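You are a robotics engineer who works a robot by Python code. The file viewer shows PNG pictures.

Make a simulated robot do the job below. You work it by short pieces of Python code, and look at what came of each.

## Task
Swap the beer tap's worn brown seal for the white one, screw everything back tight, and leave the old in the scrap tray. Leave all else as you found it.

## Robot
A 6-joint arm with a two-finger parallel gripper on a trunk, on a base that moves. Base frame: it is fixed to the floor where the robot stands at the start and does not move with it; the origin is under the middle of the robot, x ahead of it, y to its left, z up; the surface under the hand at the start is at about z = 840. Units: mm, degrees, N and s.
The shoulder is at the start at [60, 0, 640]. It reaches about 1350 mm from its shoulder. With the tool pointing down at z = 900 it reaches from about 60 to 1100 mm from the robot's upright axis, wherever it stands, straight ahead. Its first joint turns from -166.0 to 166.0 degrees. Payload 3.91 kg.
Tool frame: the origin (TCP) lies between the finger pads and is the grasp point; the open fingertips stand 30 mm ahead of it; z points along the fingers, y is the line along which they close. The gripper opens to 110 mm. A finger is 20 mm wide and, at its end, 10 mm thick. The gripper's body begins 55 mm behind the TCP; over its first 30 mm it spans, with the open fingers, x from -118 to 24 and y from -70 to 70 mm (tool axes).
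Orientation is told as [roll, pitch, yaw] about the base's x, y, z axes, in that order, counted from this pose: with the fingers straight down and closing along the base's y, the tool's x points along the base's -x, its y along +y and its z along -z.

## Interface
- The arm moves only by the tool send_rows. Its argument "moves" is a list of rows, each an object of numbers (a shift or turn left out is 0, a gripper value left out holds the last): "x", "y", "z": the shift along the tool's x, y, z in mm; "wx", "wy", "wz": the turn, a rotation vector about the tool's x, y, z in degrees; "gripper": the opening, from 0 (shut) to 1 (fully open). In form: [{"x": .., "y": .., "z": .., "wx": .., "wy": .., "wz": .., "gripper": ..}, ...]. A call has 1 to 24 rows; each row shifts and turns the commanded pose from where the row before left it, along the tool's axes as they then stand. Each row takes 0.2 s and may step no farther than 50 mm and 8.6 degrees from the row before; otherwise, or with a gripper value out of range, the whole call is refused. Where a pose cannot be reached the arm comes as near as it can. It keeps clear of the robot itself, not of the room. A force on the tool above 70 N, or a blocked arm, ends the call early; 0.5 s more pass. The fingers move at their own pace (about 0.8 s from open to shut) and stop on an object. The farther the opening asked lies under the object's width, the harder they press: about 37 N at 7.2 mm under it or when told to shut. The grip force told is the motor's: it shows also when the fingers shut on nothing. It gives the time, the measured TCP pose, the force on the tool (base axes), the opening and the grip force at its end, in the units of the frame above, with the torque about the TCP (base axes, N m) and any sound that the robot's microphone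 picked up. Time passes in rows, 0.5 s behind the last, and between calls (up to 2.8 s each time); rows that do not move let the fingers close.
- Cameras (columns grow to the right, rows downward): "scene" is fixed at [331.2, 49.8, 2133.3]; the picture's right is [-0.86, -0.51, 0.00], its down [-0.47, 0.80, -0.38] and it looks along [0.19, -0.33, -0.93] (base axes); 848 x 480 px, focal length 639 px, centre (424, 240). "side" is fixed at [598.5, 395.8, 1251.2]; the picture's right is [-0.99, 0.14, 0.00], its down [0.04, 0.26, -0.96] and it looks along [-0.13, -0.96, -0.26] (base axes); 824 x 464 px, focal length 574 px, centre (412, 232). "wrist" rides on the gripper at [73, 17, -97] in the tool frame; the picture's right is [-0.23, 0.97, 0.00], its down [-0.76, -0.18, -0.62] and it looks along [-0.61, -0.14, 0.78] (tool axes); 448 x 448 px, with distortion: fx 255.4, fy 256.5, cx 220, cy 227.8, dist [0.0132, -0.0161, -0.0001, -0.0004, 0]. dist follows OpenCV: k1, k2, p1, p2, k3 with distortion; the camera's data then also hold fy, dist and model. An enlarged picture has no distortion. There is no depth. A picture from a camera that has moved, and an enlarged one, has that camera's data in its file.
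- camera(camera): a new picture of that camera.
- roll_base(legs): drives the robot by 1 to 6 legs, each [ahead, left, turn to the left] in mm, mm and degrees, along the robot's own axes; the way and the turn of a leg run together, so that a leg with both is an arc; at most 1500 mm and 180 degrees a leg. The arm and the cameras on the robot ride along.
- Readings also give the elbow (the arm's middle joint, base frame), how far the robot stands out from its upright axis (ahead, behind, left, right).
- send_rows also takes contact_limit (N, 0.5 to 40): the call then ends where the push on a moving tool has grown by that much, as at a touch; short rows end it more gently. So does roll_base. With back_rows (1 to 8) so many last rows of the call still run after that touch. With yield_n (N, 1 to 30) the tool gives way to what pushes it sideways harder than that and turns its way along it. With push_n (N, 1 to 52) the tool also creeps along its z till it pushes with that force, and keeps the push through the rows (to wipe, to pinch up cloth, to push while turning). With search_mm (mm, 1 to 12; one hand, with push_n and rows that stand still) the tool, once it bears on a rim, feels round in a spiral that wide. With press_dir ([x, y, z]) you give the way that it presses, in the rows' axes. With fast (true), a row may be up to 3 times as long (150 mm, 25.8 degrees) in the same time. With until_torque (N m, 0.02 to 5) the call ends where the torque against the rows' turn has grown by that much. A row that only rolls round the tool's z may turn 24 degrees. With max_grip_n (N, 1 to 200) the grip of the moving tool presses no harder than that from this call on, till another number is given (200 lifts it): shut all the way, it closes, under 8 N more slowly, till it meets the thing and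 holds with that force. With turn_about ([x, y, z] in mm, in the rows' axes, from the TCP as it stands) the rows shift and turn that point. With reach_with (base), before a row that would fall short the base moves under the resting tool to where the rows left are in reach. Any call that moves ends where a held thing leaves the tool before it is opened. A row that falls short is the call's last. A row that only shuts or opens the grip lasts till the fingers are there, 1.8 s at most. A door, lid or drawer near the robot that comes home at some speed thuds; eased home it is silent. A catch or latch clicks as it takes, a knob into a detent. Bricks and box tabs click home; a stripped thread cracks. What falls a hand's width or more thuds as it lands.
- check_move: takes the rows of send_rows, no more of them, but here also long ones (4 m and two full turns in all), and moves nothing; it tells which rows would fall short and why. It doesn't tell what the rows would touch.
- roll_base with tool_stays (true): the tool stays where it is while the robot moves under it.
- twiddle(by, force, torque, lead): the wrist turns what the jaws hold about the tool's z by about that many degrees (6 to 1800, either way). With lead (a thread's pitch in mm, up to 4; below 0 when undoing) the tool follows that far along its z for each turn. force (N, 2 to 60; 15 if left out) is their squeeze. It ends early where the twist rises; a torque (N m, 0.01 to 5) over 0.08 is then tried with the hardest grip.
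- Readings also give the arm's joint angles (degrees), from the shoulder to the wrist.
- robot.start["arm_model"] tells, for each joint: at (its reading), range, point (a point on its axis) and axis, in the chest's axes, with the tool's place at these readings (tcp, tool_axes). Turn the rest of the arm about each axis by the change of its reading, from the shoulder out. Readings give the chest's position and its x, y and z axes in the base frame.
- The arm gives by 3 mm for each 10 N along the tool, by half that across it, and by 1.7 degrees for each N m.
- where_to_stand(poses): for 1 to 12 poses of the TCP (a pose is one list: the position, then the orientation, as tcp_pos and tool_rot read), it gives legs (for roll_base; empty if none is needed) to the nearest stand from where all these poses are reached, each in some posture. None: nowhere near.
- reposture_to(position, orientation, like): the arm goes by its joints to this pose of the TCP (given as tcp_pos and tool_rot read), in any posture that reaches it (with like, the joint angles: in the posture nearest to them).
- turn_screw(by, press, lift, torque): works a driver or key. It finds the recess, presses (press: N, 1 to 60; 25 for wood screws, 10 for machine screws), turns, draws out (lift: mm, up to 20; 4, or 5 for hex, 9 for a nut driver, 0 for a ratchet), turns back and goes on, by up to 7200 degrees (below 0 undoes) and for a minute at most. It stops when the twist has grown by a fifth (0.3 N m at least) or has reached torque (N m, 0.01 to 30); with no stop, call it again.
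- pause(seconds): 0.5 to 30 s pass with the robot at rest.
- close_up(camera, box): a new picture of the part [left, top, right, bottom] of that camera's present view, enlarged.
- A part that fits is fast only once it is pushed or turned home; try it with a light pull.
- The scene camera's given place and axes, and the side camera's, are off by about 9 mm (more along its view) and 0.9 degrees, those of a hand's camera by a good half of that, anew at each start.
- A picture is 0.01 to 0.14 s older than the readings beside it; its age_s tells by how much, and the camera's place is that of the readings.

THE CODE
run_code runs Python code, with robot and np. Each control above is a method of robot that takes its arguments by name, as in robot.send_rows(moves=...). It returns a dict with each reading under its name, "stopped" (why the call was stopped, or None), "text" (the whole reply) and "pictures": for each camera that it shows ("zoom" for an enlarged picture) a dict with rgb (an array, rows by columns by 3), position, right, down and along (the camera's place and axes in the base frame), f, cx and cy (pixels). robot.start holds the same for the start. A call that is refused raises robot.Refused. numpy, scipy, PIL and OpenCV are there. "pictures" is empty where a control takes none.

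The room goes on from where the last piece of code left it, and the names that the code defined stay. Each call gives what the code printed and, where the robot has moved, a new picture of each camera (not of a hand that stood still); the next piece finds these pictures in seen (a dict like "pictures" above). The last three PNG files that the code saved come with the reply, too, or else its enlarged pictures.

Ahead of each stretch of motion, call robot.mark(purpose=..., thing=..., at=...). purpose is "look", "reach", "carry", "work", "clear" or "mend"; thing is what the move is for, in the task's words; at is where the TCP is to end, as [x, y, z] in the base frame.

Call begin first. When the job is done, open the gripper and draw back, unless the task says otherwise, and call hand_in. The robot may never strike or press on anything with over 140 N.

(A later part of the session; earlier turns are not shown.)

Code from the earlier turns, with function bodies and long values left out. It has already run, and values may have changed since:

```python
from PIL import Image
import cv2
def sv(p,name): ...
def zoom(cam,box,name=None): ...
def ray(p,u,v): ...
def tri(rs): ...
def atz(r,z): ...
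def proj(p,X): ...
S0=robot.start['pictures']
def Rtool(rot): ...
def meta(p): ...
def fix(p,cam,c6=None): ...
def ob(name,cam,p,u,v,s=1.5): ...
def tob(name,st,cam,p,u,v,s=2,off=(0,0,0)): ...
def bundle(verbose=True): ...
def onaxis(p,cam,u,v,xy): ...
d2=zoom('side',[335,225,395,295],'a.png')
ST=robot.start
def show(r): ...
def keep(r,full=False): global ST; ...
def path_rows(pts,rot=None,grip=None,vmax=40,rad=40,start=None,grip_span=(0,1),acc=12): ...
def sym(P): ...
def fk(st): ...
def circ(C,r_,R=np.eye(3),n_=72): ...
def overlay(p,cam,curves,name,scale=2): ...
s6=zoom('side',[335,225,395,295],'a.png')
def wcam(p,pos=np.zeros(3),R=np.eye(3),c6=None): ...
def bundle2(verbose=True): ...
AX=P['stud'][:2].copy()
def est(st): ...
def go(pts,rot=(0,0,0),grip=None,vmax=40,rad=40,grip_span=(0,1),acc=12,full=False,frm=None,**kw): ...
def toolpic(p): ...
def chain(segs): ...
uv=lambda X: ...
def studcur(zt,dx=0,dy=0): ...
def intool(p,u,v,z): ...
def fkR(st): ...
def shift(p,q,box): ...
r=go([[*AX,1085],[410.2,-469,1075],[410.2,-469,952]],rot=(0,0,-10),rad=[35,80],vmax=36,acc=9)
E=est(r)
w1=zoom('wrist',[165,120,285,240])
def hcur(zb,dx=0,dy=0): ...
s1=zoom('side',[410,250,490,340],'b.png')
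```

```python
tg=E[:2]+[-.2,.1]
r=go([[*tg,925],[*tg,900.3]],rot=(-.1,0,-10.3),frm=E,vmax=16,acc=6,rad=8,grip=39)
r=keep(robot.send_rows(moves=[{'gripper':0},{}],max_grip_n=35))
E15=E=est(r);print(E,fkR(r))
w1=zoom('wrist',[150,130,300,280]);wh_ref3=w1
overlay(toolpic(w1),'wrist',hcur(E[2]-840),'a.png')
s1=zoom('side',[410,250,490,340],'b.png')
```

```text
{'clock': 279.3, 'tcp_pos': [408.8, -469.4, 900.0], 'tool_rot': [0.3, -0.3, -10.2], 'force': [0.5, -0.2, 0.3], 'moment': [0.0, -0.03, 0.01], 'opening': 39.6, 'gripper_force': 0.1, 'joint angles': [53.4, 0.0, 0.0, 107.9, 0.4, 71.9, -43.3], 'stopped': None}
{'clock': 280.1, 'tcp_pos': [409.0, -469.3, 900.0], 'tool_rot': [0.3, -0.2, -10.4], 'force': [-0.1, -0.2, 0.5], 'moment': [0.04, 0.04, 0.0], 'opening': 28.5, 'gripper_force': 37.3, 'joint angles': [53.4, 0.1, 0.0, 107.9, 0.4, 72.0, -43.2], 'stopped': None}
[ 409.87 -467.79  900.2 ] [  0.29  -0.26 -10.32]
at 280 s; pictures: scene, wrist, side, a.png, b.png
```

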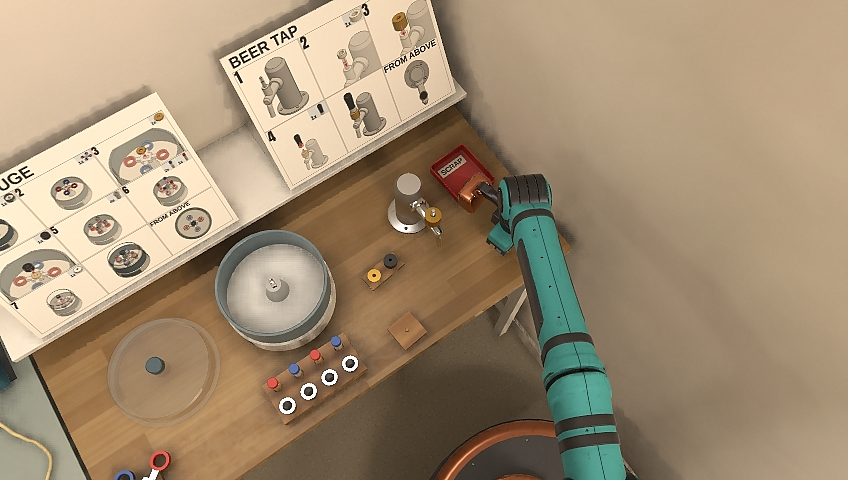

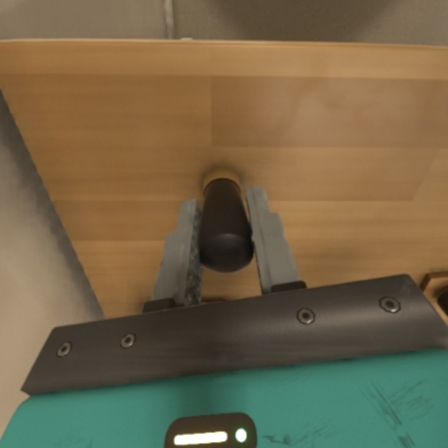

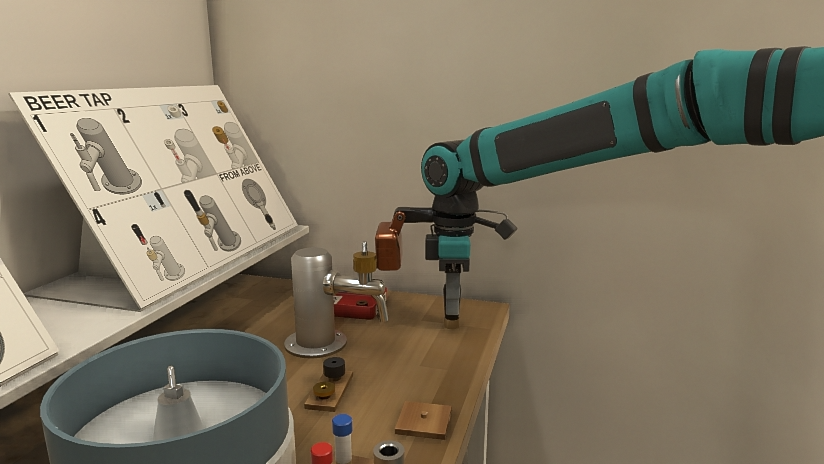

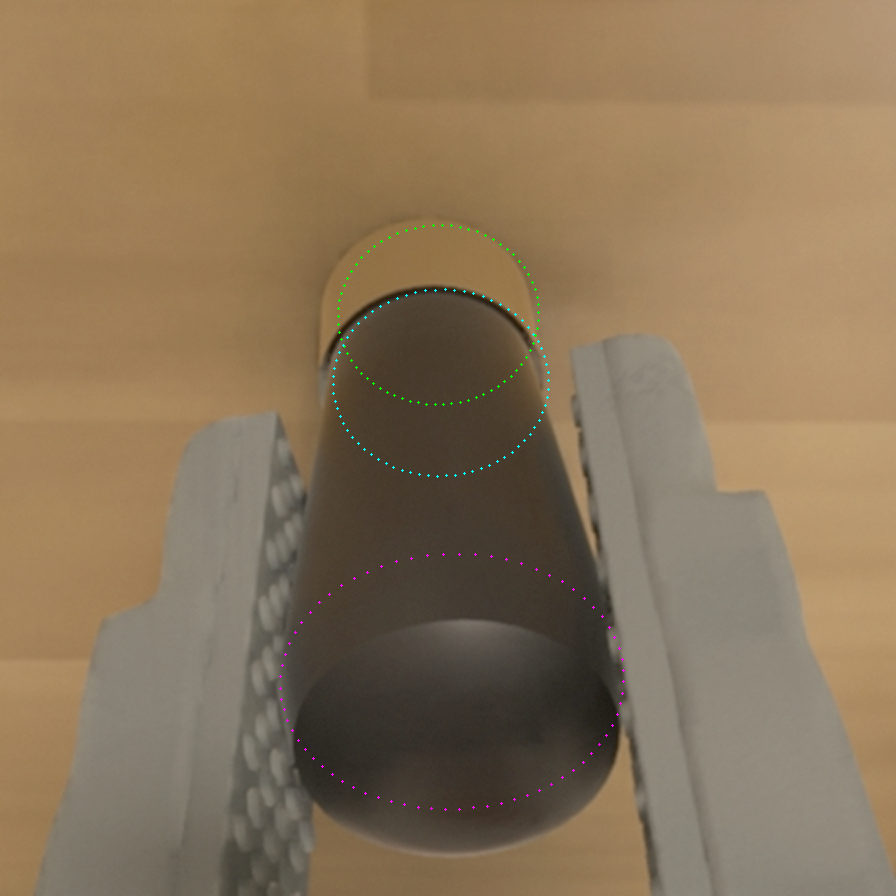

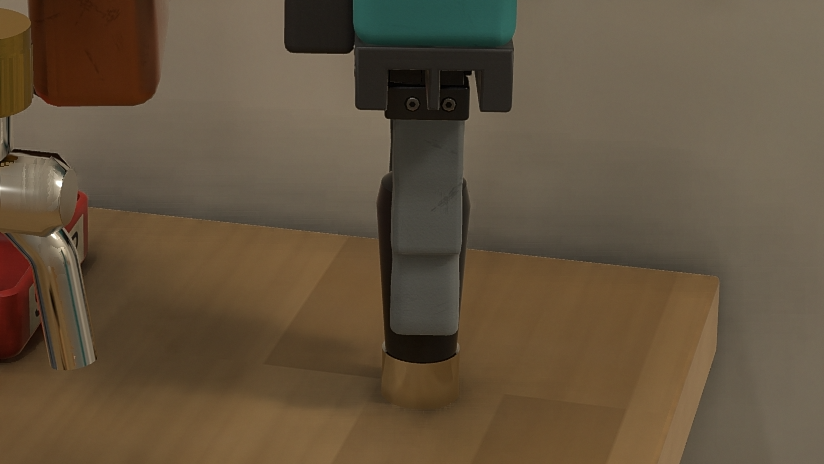

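```python
robot.mark(purpose='carry',thing='tap handle',at=[*AX,1064])
r=go([[410,-468.5,1115],[*AX,1125],[*AX,1088]],rot=(0.2,-.1,-10),rad=[100,28],vmax=36,acc=9)
E=est(r);print(E,fkR(r))
w1=zoom('wrist',[175,120,275,220])
overlay(toolpic(w1),'wrist',hcur(60.2)[:2]+[circ([0,0,E[2]-993.4],16.5),circ([0,0,E[2]-970.5],16.5)],'a.png')
s1=zoom('side',[335,205,395,275],'b.png');c1=zoom('scene',[395,185,475,245],'c.png')
```

```text
{'clock': 283.5, 'tcp_pos': [555.6, -399.3, 1088.0], 'tool_rot': [-0.1, 0.0, -9.9], 'force': [-0.7, -0.3, 0.1], 'moment': [-0.02, -0.02, 0.04], 'opening': 28.5, 'gripper_force': 37.3, 'joint angles': [39.0, 4.1, 0.0, 83.7, 0.0, 92.1, -29.1], 'stopped': None}
[ 555.67 -399.53 1087.65] [-0.05 -0.05 -9.89]
at 284 s; pictures: scene, wrist, side, a.png, b.png, c.png
```

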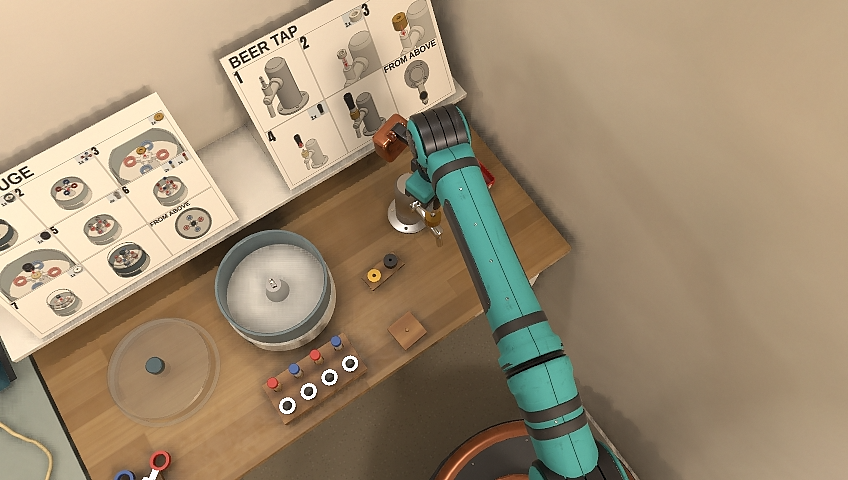

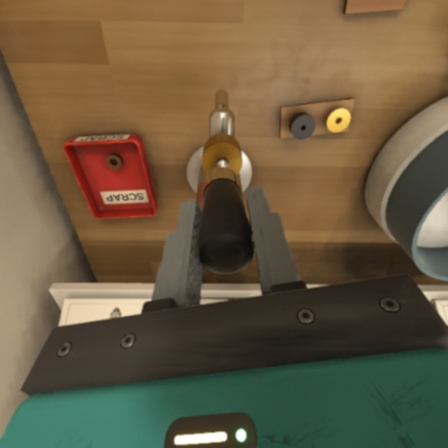

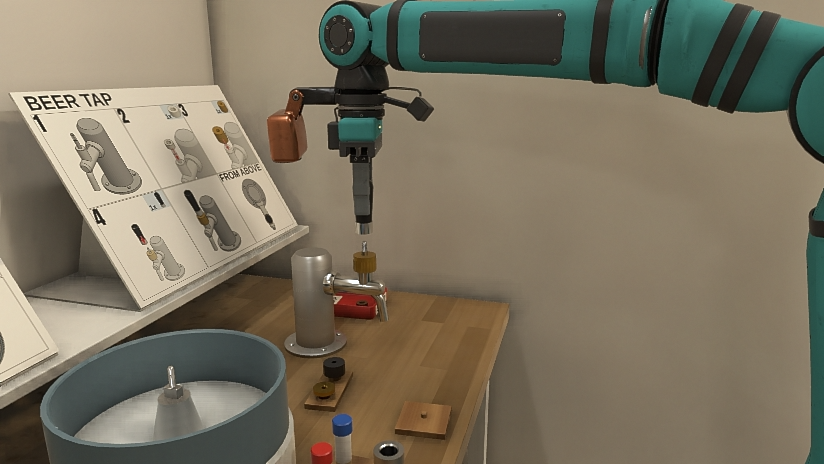

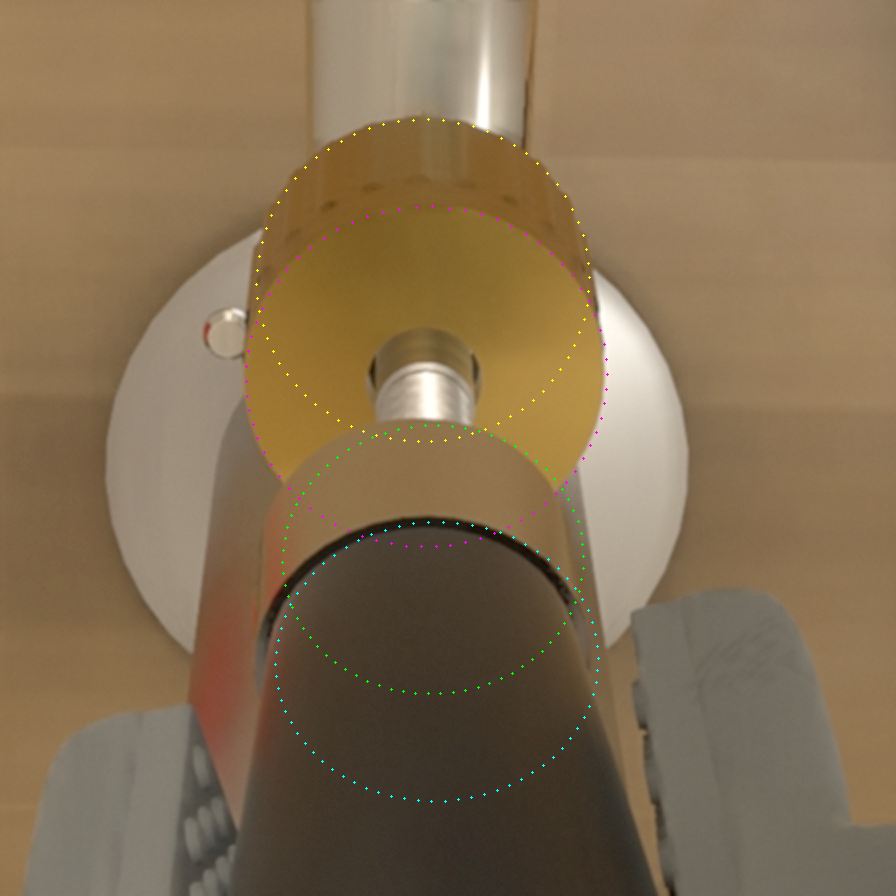

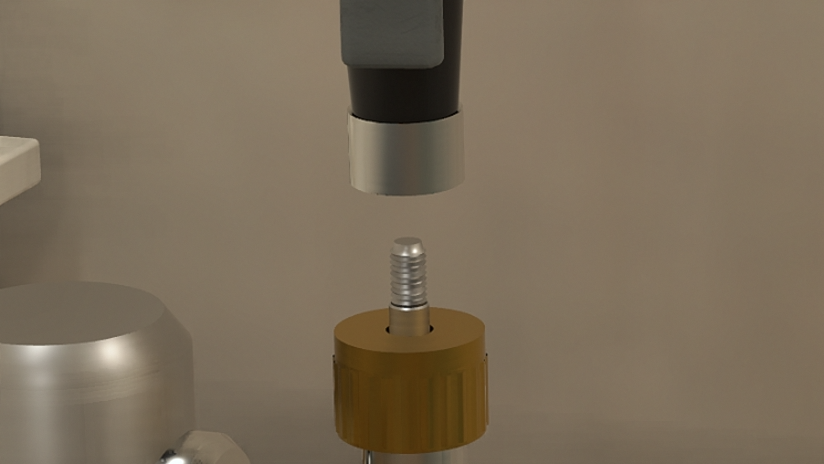

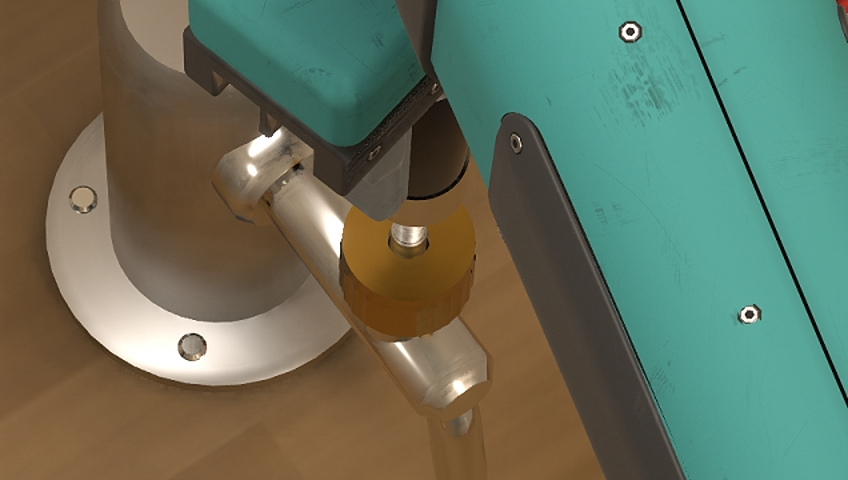

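```python
robot.mark(purpose='work',thing='tap handle',at=[*AX,1064])
r=keep(robot.send_rows(moves=[{'y':.5,'x':-.1,'z':3,'wx':-.4},{'z':4},{'z':4}]+[{'z':2}]*4+[{'z':1.2}]*7,contact_limit=6),True)
E=est(r);print(E,fkR(r))
w1=zoom('wrist',[175,120,275,220])
overlay(toolpic(w1),'wrist',hcur(60.2)[:2]+[circ([0,0,E[2]-993.4],16.5),circ([0,0,E[2]-970.5],16.5)],'a.png')
s1=zoom('side',[335,225,395,295],'b.png')
```

```text
clock: 286.4
tcp_pos: [555.0, -399.3, 1066.3]
tool_rot: [0.2, 0.1, -9.9]
force: [-4.1, -0.7, -0.8]
moment: [0.1, 0.04, -0.02]
opening: 28.5
gripper_force: 37.0
joint angles: [39.0, 3.9, 0.0, 86.2, 0.1, 89.9, -29.0]
elbow: [127.4, -56.1, 1228.1]
joints allow a turn about the tool's z of: [200.0, -140.0]
robot x, y, heading: [1.5, -0.5, 0.0]
stands out: [683.0, 305.0, 305.0, 465.0]
chest position: [61.1, -1.4, 638.2]
chest axes: [[1.0, 0.0, -0.0025], [0.0, 1.0, 0.0016], [0.0025, -0.0016, 1.0]]
stopped in row 12: the force on the tool changed by as much as was asked; the commanded pose now lies on the row's line, as far along as the tool got
[ 555.18 -399.19 1065.88] [  0.09  -0.02 -10.  ]
at 286 s; pictures: scene, wrist, side, a.png, b.png
```

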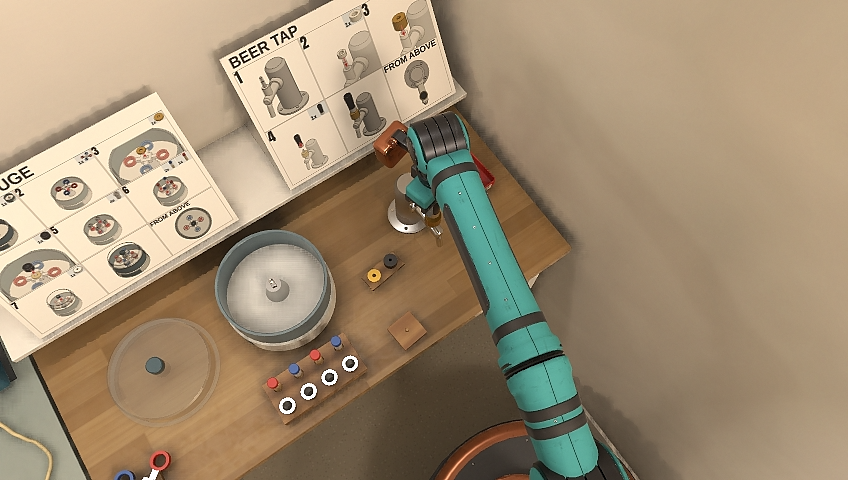

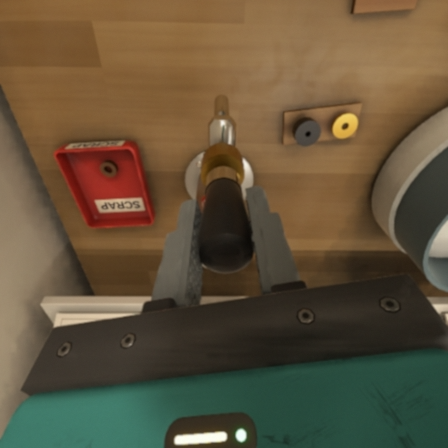

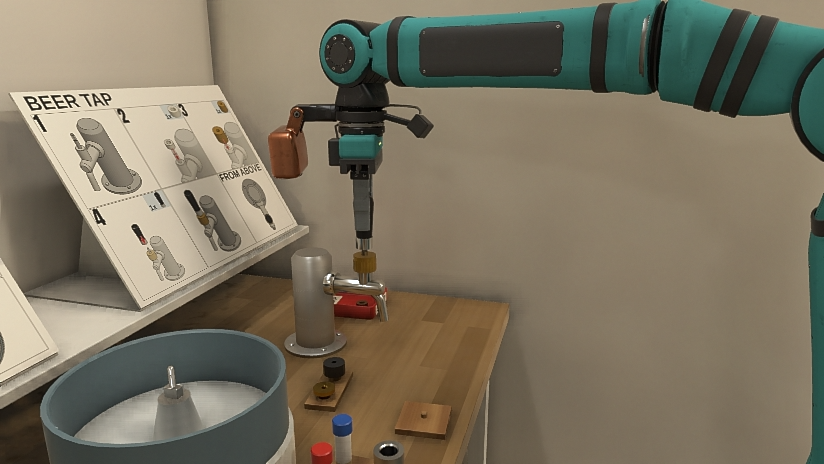

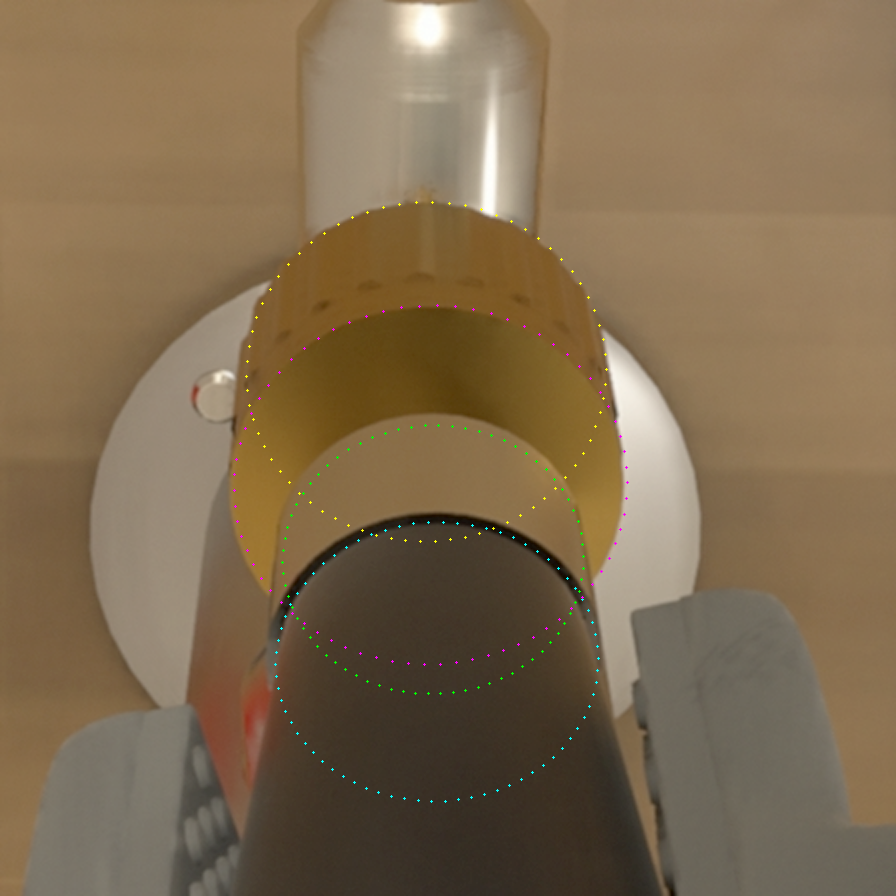

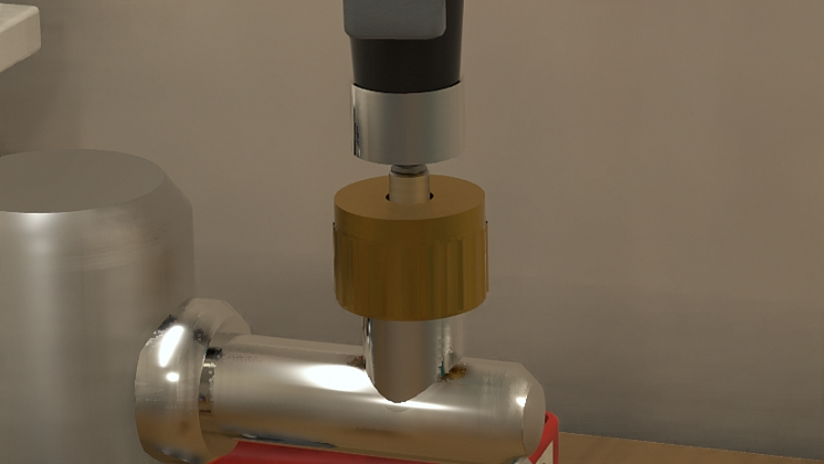

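```python
robot.mark(purpose='work',thing='tap handle',at=[*AX,1060.5])
r=keep(robot.twiddle(by=1800,force=20,torque=0.7,lead=1.25),True)
E=est(r);print(E)
s1=zoom('side',[335,225,395,295],'b.png')
```

```text
clock: 345.8
tcp_pos: [554.4, -400.0, 1061.8]
tool_rot: [0.3, 0.2, 171.3]
force: [-0.6, 0.6, 0.0]
mean force: [-0.35, 0.32, -0.35]
moment: [0.02, 0.0, 0.0]
opening: 44.8
gripper_force: 0.1
joint angles: [38.9, 3.7, 0.0, 86.9, -0.1, 89.0, 149.8]
elbow: [127.5, -53.5, 1228.2]
robot x, y, heading: [1.5, -0.5, 0.0]
stands out: [653.0, 305.0, 305.0, 459.0]
chest position: [61.3, -1.4, 638.2]
chest axes: [[1.0, 0.0, -0.0028], [0.0, 1.0, 0.0015], [0.0028, -0.0015, 1.0]]
fingers rolled: 1440.0
strokes: 9
[ 555.62 -399.47 1061.4 ]
at 346 s; pictures: scene, wrist, side, b.png
```

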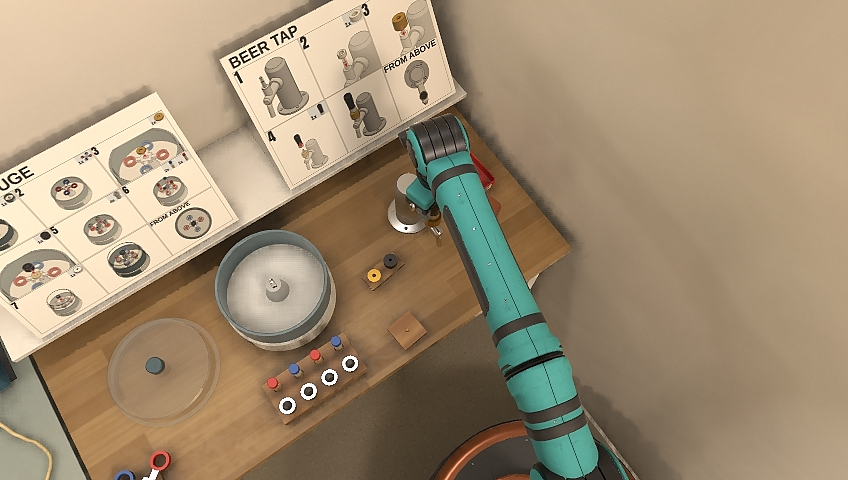

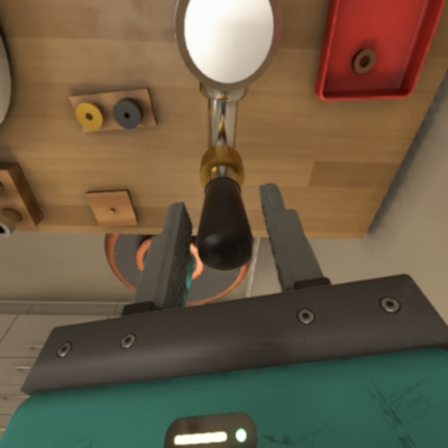

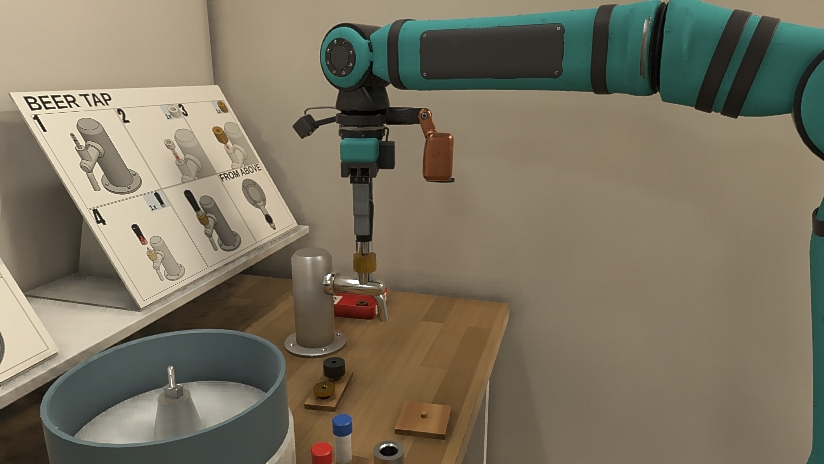

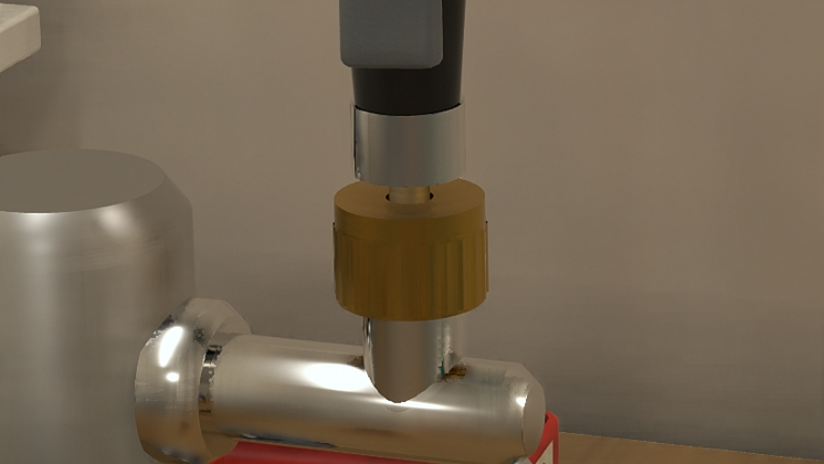

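```python
r=keep(robot.twiddle(by=120,force=20,torque=0.7,lead=1.25),True)
E=est(r);print(E)
s1=zoom('side',[335,225,395,295],'b.png')
def shiftg(p,q,box):
    l_,t_,r_,b_=box
    A=cv2.cvtColor(p['rgb'],cv2.COLOR_RGB2GRAY)[t_:b_,l_:r_].astype(np.float32);B=cv2.cvtColor(q['rgb'],cv2.COLOR_RGB2GRAY)[t_:b_,l_:r_].astype(np.float32)
    return cv2.findTransformECC(A,B,np.eye(2,3,dtype=np.float32),cv2.MOTION_TRANSLATION)[1][:,2]
print('handle shift px',shiftg(d2,s1,(340,90,480,135)))
```

```text
clock: 356.6
tcp_pos: [555.5, -401.2, 1062.2]
tool_rot: [0.2, -0.3, 171.5]
force: [0.3, -0.7, -0.2]
mean force: [-0.64, 1.43, 0.3]
moment: [0.0, -0.03, -0.01]
opening: 44.7
gripper_force: 0.1
joint angles: [38.9, 3.8, 0.0, 86.6, -0.3, 89.5, 149.6]
elbow: [128.7, -53.9, 1228.0]
robot x, y, heading: [1.5, -0.5, 0.0]
stands out: [653.0, 305.0, 305.0, 459.0]
chest position: [61.3, -1.4, 638.2]
chest axes: [[1.0, -0.0001, -0.0028], [0.0001, 1.0, 0.0015], [0.0028, -0.0015, 1.0]]
fingers rolled: 120.0
strokes: 2
[ 555.17 -400.18 1062.54]
handle shift px [ 0.04 -0.06]
at 357 s; pictures: scene, wrist, side, b.png
```

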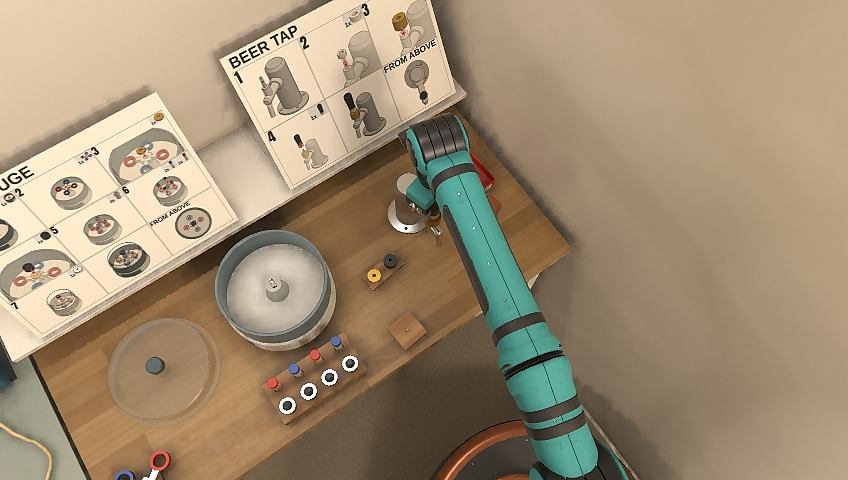

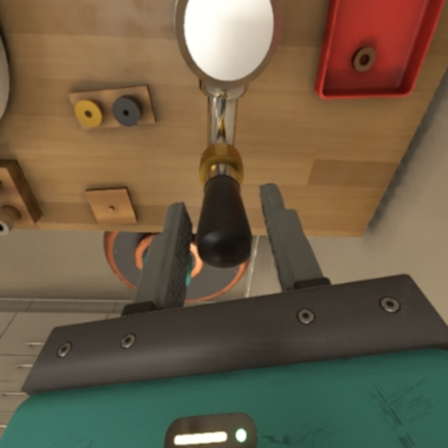

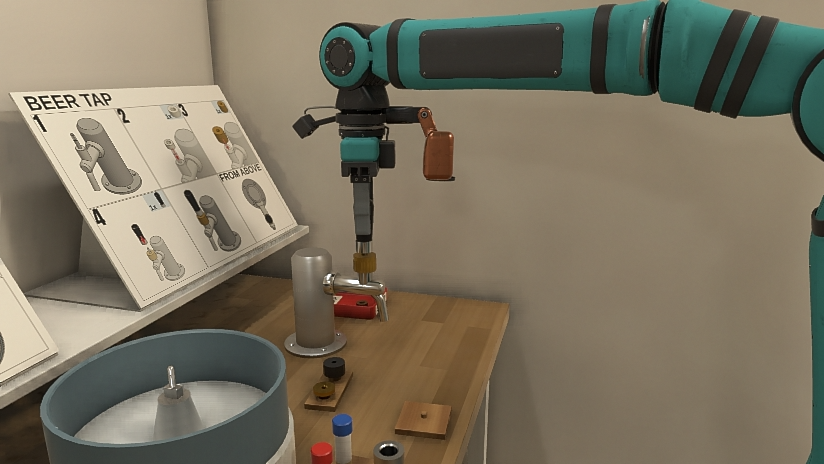

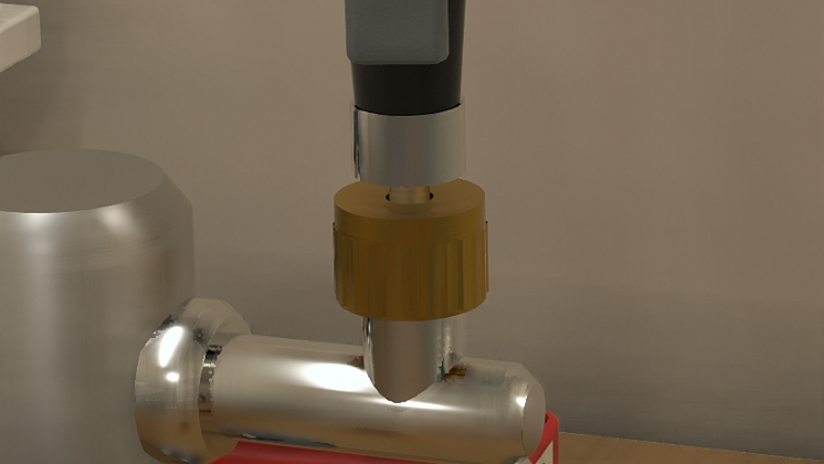

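```python
s_before=s1
r=keep(robot.send_rows(moves=[{'gripper':0},{}]+[{'wz':2}]*6,max_grip_n=200,until_torque=0.7),True)
s1=zoom('side',[335,225,395,295],'b.png')
print('handle shift px',shiftg(d2,s1,(340,90,480,135)))
```

```text
clock: 359.8
tcp_pos: [555.1, -399.7, 1062.6]
tool_rot: [0.3, -0.1, 160.3]
force: [-1.4, 3.0, 0.1]
moment: [-0.02, 0.04, 0.47]
opening: 28.4
gripper_force: 37.5
joint angles: [39.0, 3.7, 0.0, 86.8, -0.2, 89.4, 160.7]
elbow: [124.5, -52.2, 1227.6]
joints allow a turn about the tool's z of: [10.0, -330.0]
robot x, y, heading: [1.5, -0.5, 0.0]
stands out: [645.0, 305.0, 305.0, 464.0]
chest position: [61.2, -1.2, 638.2]
chest axes: [[1.0, -0.0001, -0.0027], [0.0001, 1.0, 0.0013], [0.0027, -0.0013, 1.0]]
handle shift px [-0.02 -0.1 ]
at 360 s; pictures: scene, wrist, side, b.png
```

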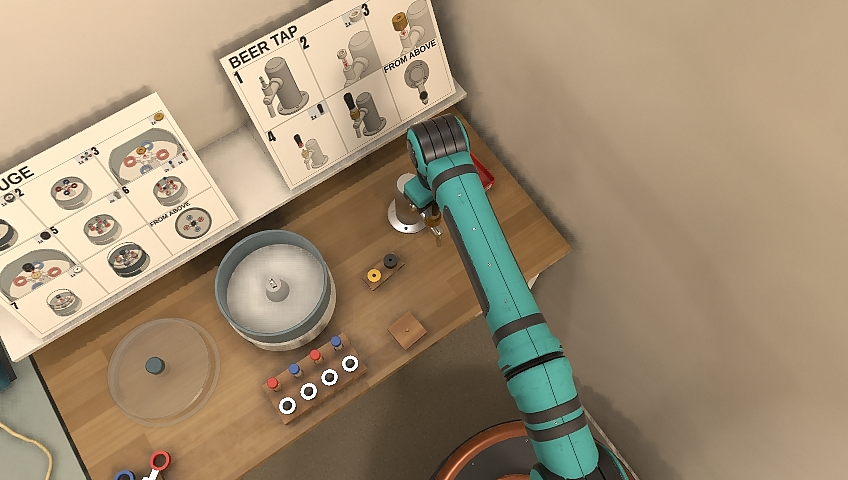

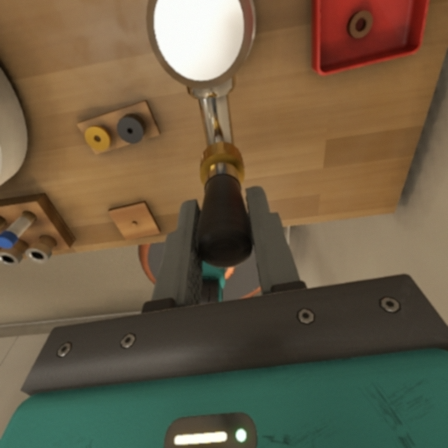

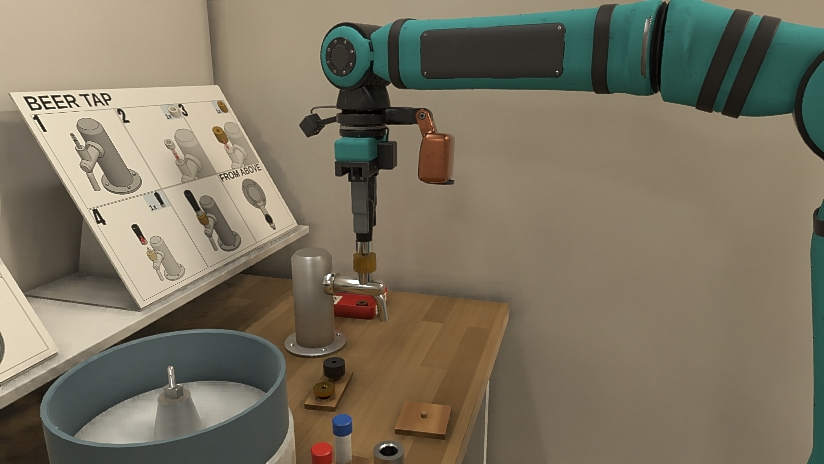

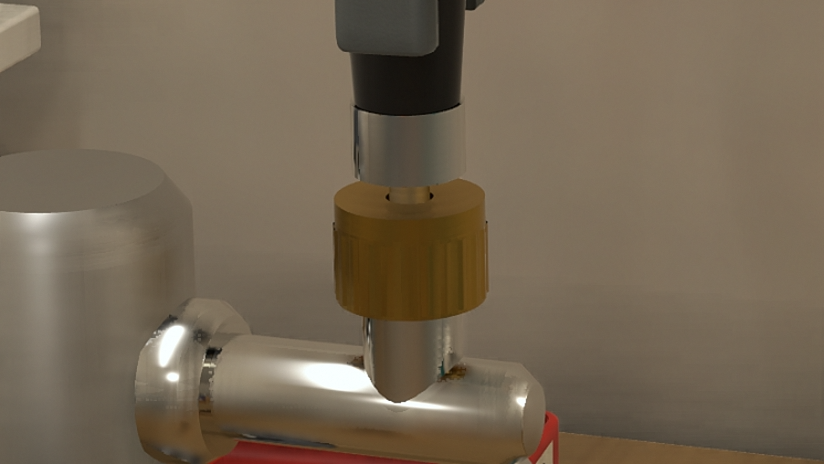

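```python
robot.mark(purpose='clear',thing='tap handle',at=[450,-400,1200])
keep(robot.send_rows(moves=[{'gripper':35/110},{'gripper':55/110}]))
r=go([[*AX,1180],[450,-400,1200]],rot=(0,0,ST['tool_rot'][2]),rad=55,grip=110,vmax=36,acc=10,full=True)
s1=zoom('side',[280,185,440,365],'a.png');c1=zoom('scene',[350,130,530,260],'b.png')
A=S0['scene']['rgb'].astype(float);B=robot.camera(camera='scene')['pictures']['scene']['rgb'].astype(float)
Image.fromarray(np.clip(np.abs(A-B*A.mean()/B.mean())*3,0,255).astype(np.uint8)).save('c.png')
```

```text
{'clock': 360.8, 'tcp_pos': [554.5, -400.5, 1063.0], 'tool_rot': [0.3, 0.1, 158.9], 'force': [0.0, -0.5, -0.7], 'moment': [-0.01, 0.01, -0.02], 'opening': 55.2, 'gripper_force': 0.1, 'joint angles': [38.9, 3.7, 0.0, 86.8, -0.3, 89.1, 162.0], 'stopped': None}
clock: 363.1
tcp_pos: [451.3, -401.2, 1200.2]
tool_rot: [0.0, 0.2, 159.1]
force: [-0.4, 0.3, 0.3]
moment: [-0.03, -0.02, -0.02]
opening: 107.8
gripper_force: 0.0
joint angles: [45.8, -1.0, 0.0, 77.4, 0.1, 103.4, 155.1]
elbow: [86.5, -24.0, 1235.0]
joints allow a turn about the tool's z of: [0.0, -310.0]
robot x, y, heading: [1.5, -0.5, 0.0]
stands out: [540.0, 305.0, 305.0, 469.0]
chest position: [61.0, -1.3, 638.2]
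chest axes: [[1.0, 0.0, -0.0023], [0.0, 1.0, 0.0014], [0.0023, -0.0014, 1.0]]
at 363 s; pictures: scene, wrist, side, a.png, b.png, c.png
```

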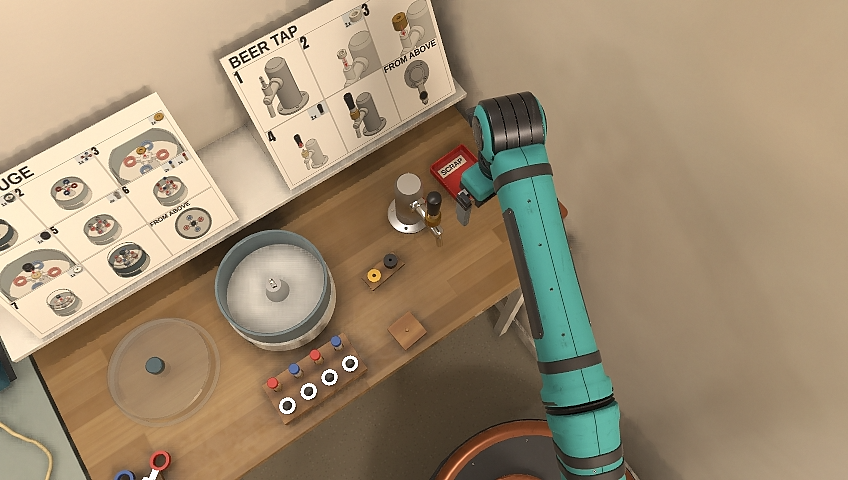

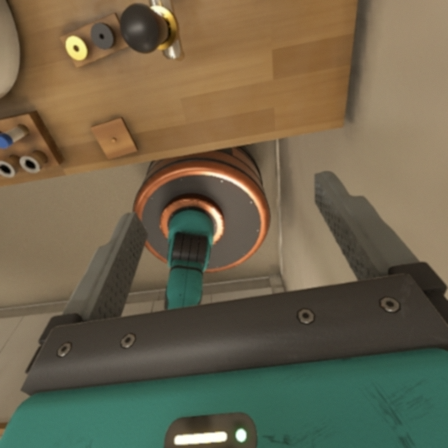

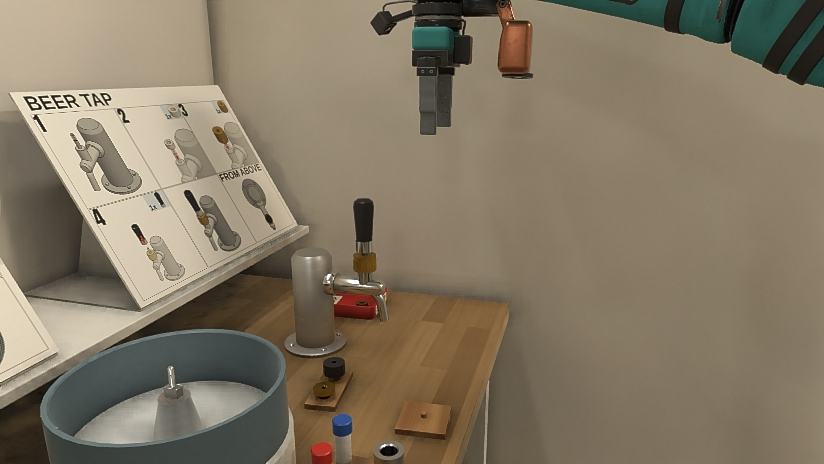

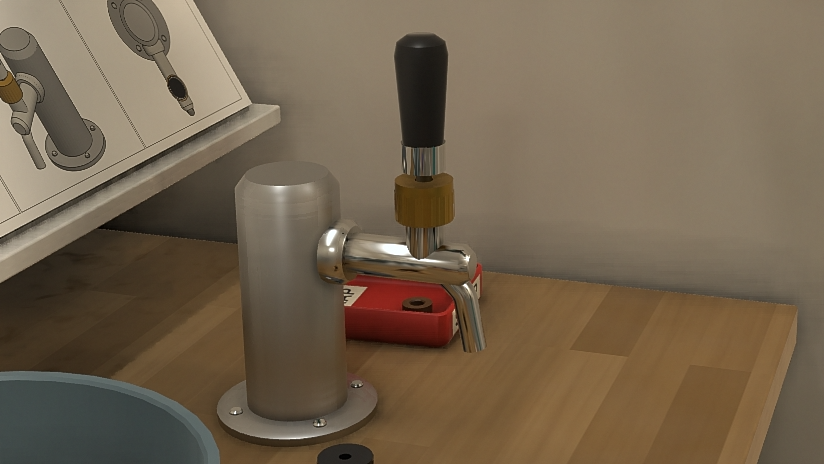

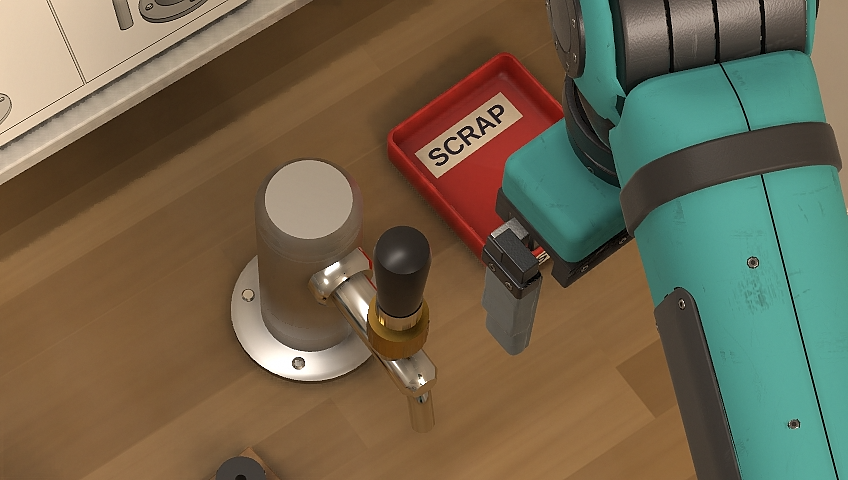

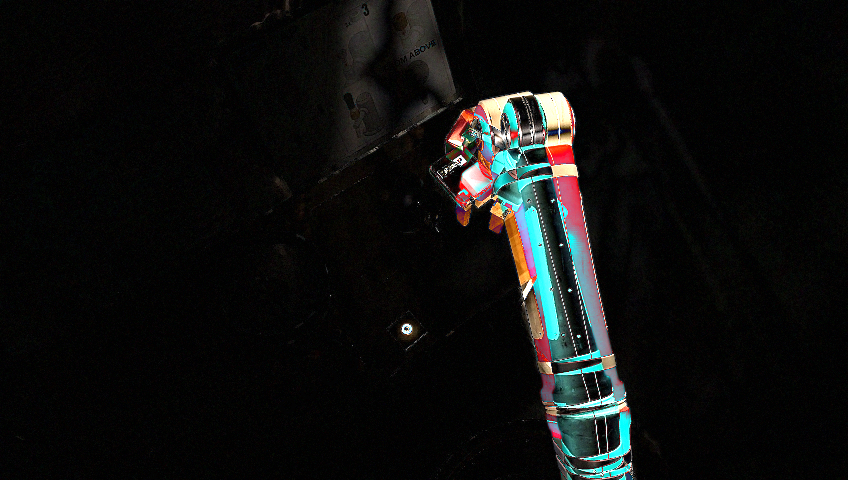

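Request:
hand_in()

```text
Handed in.
```

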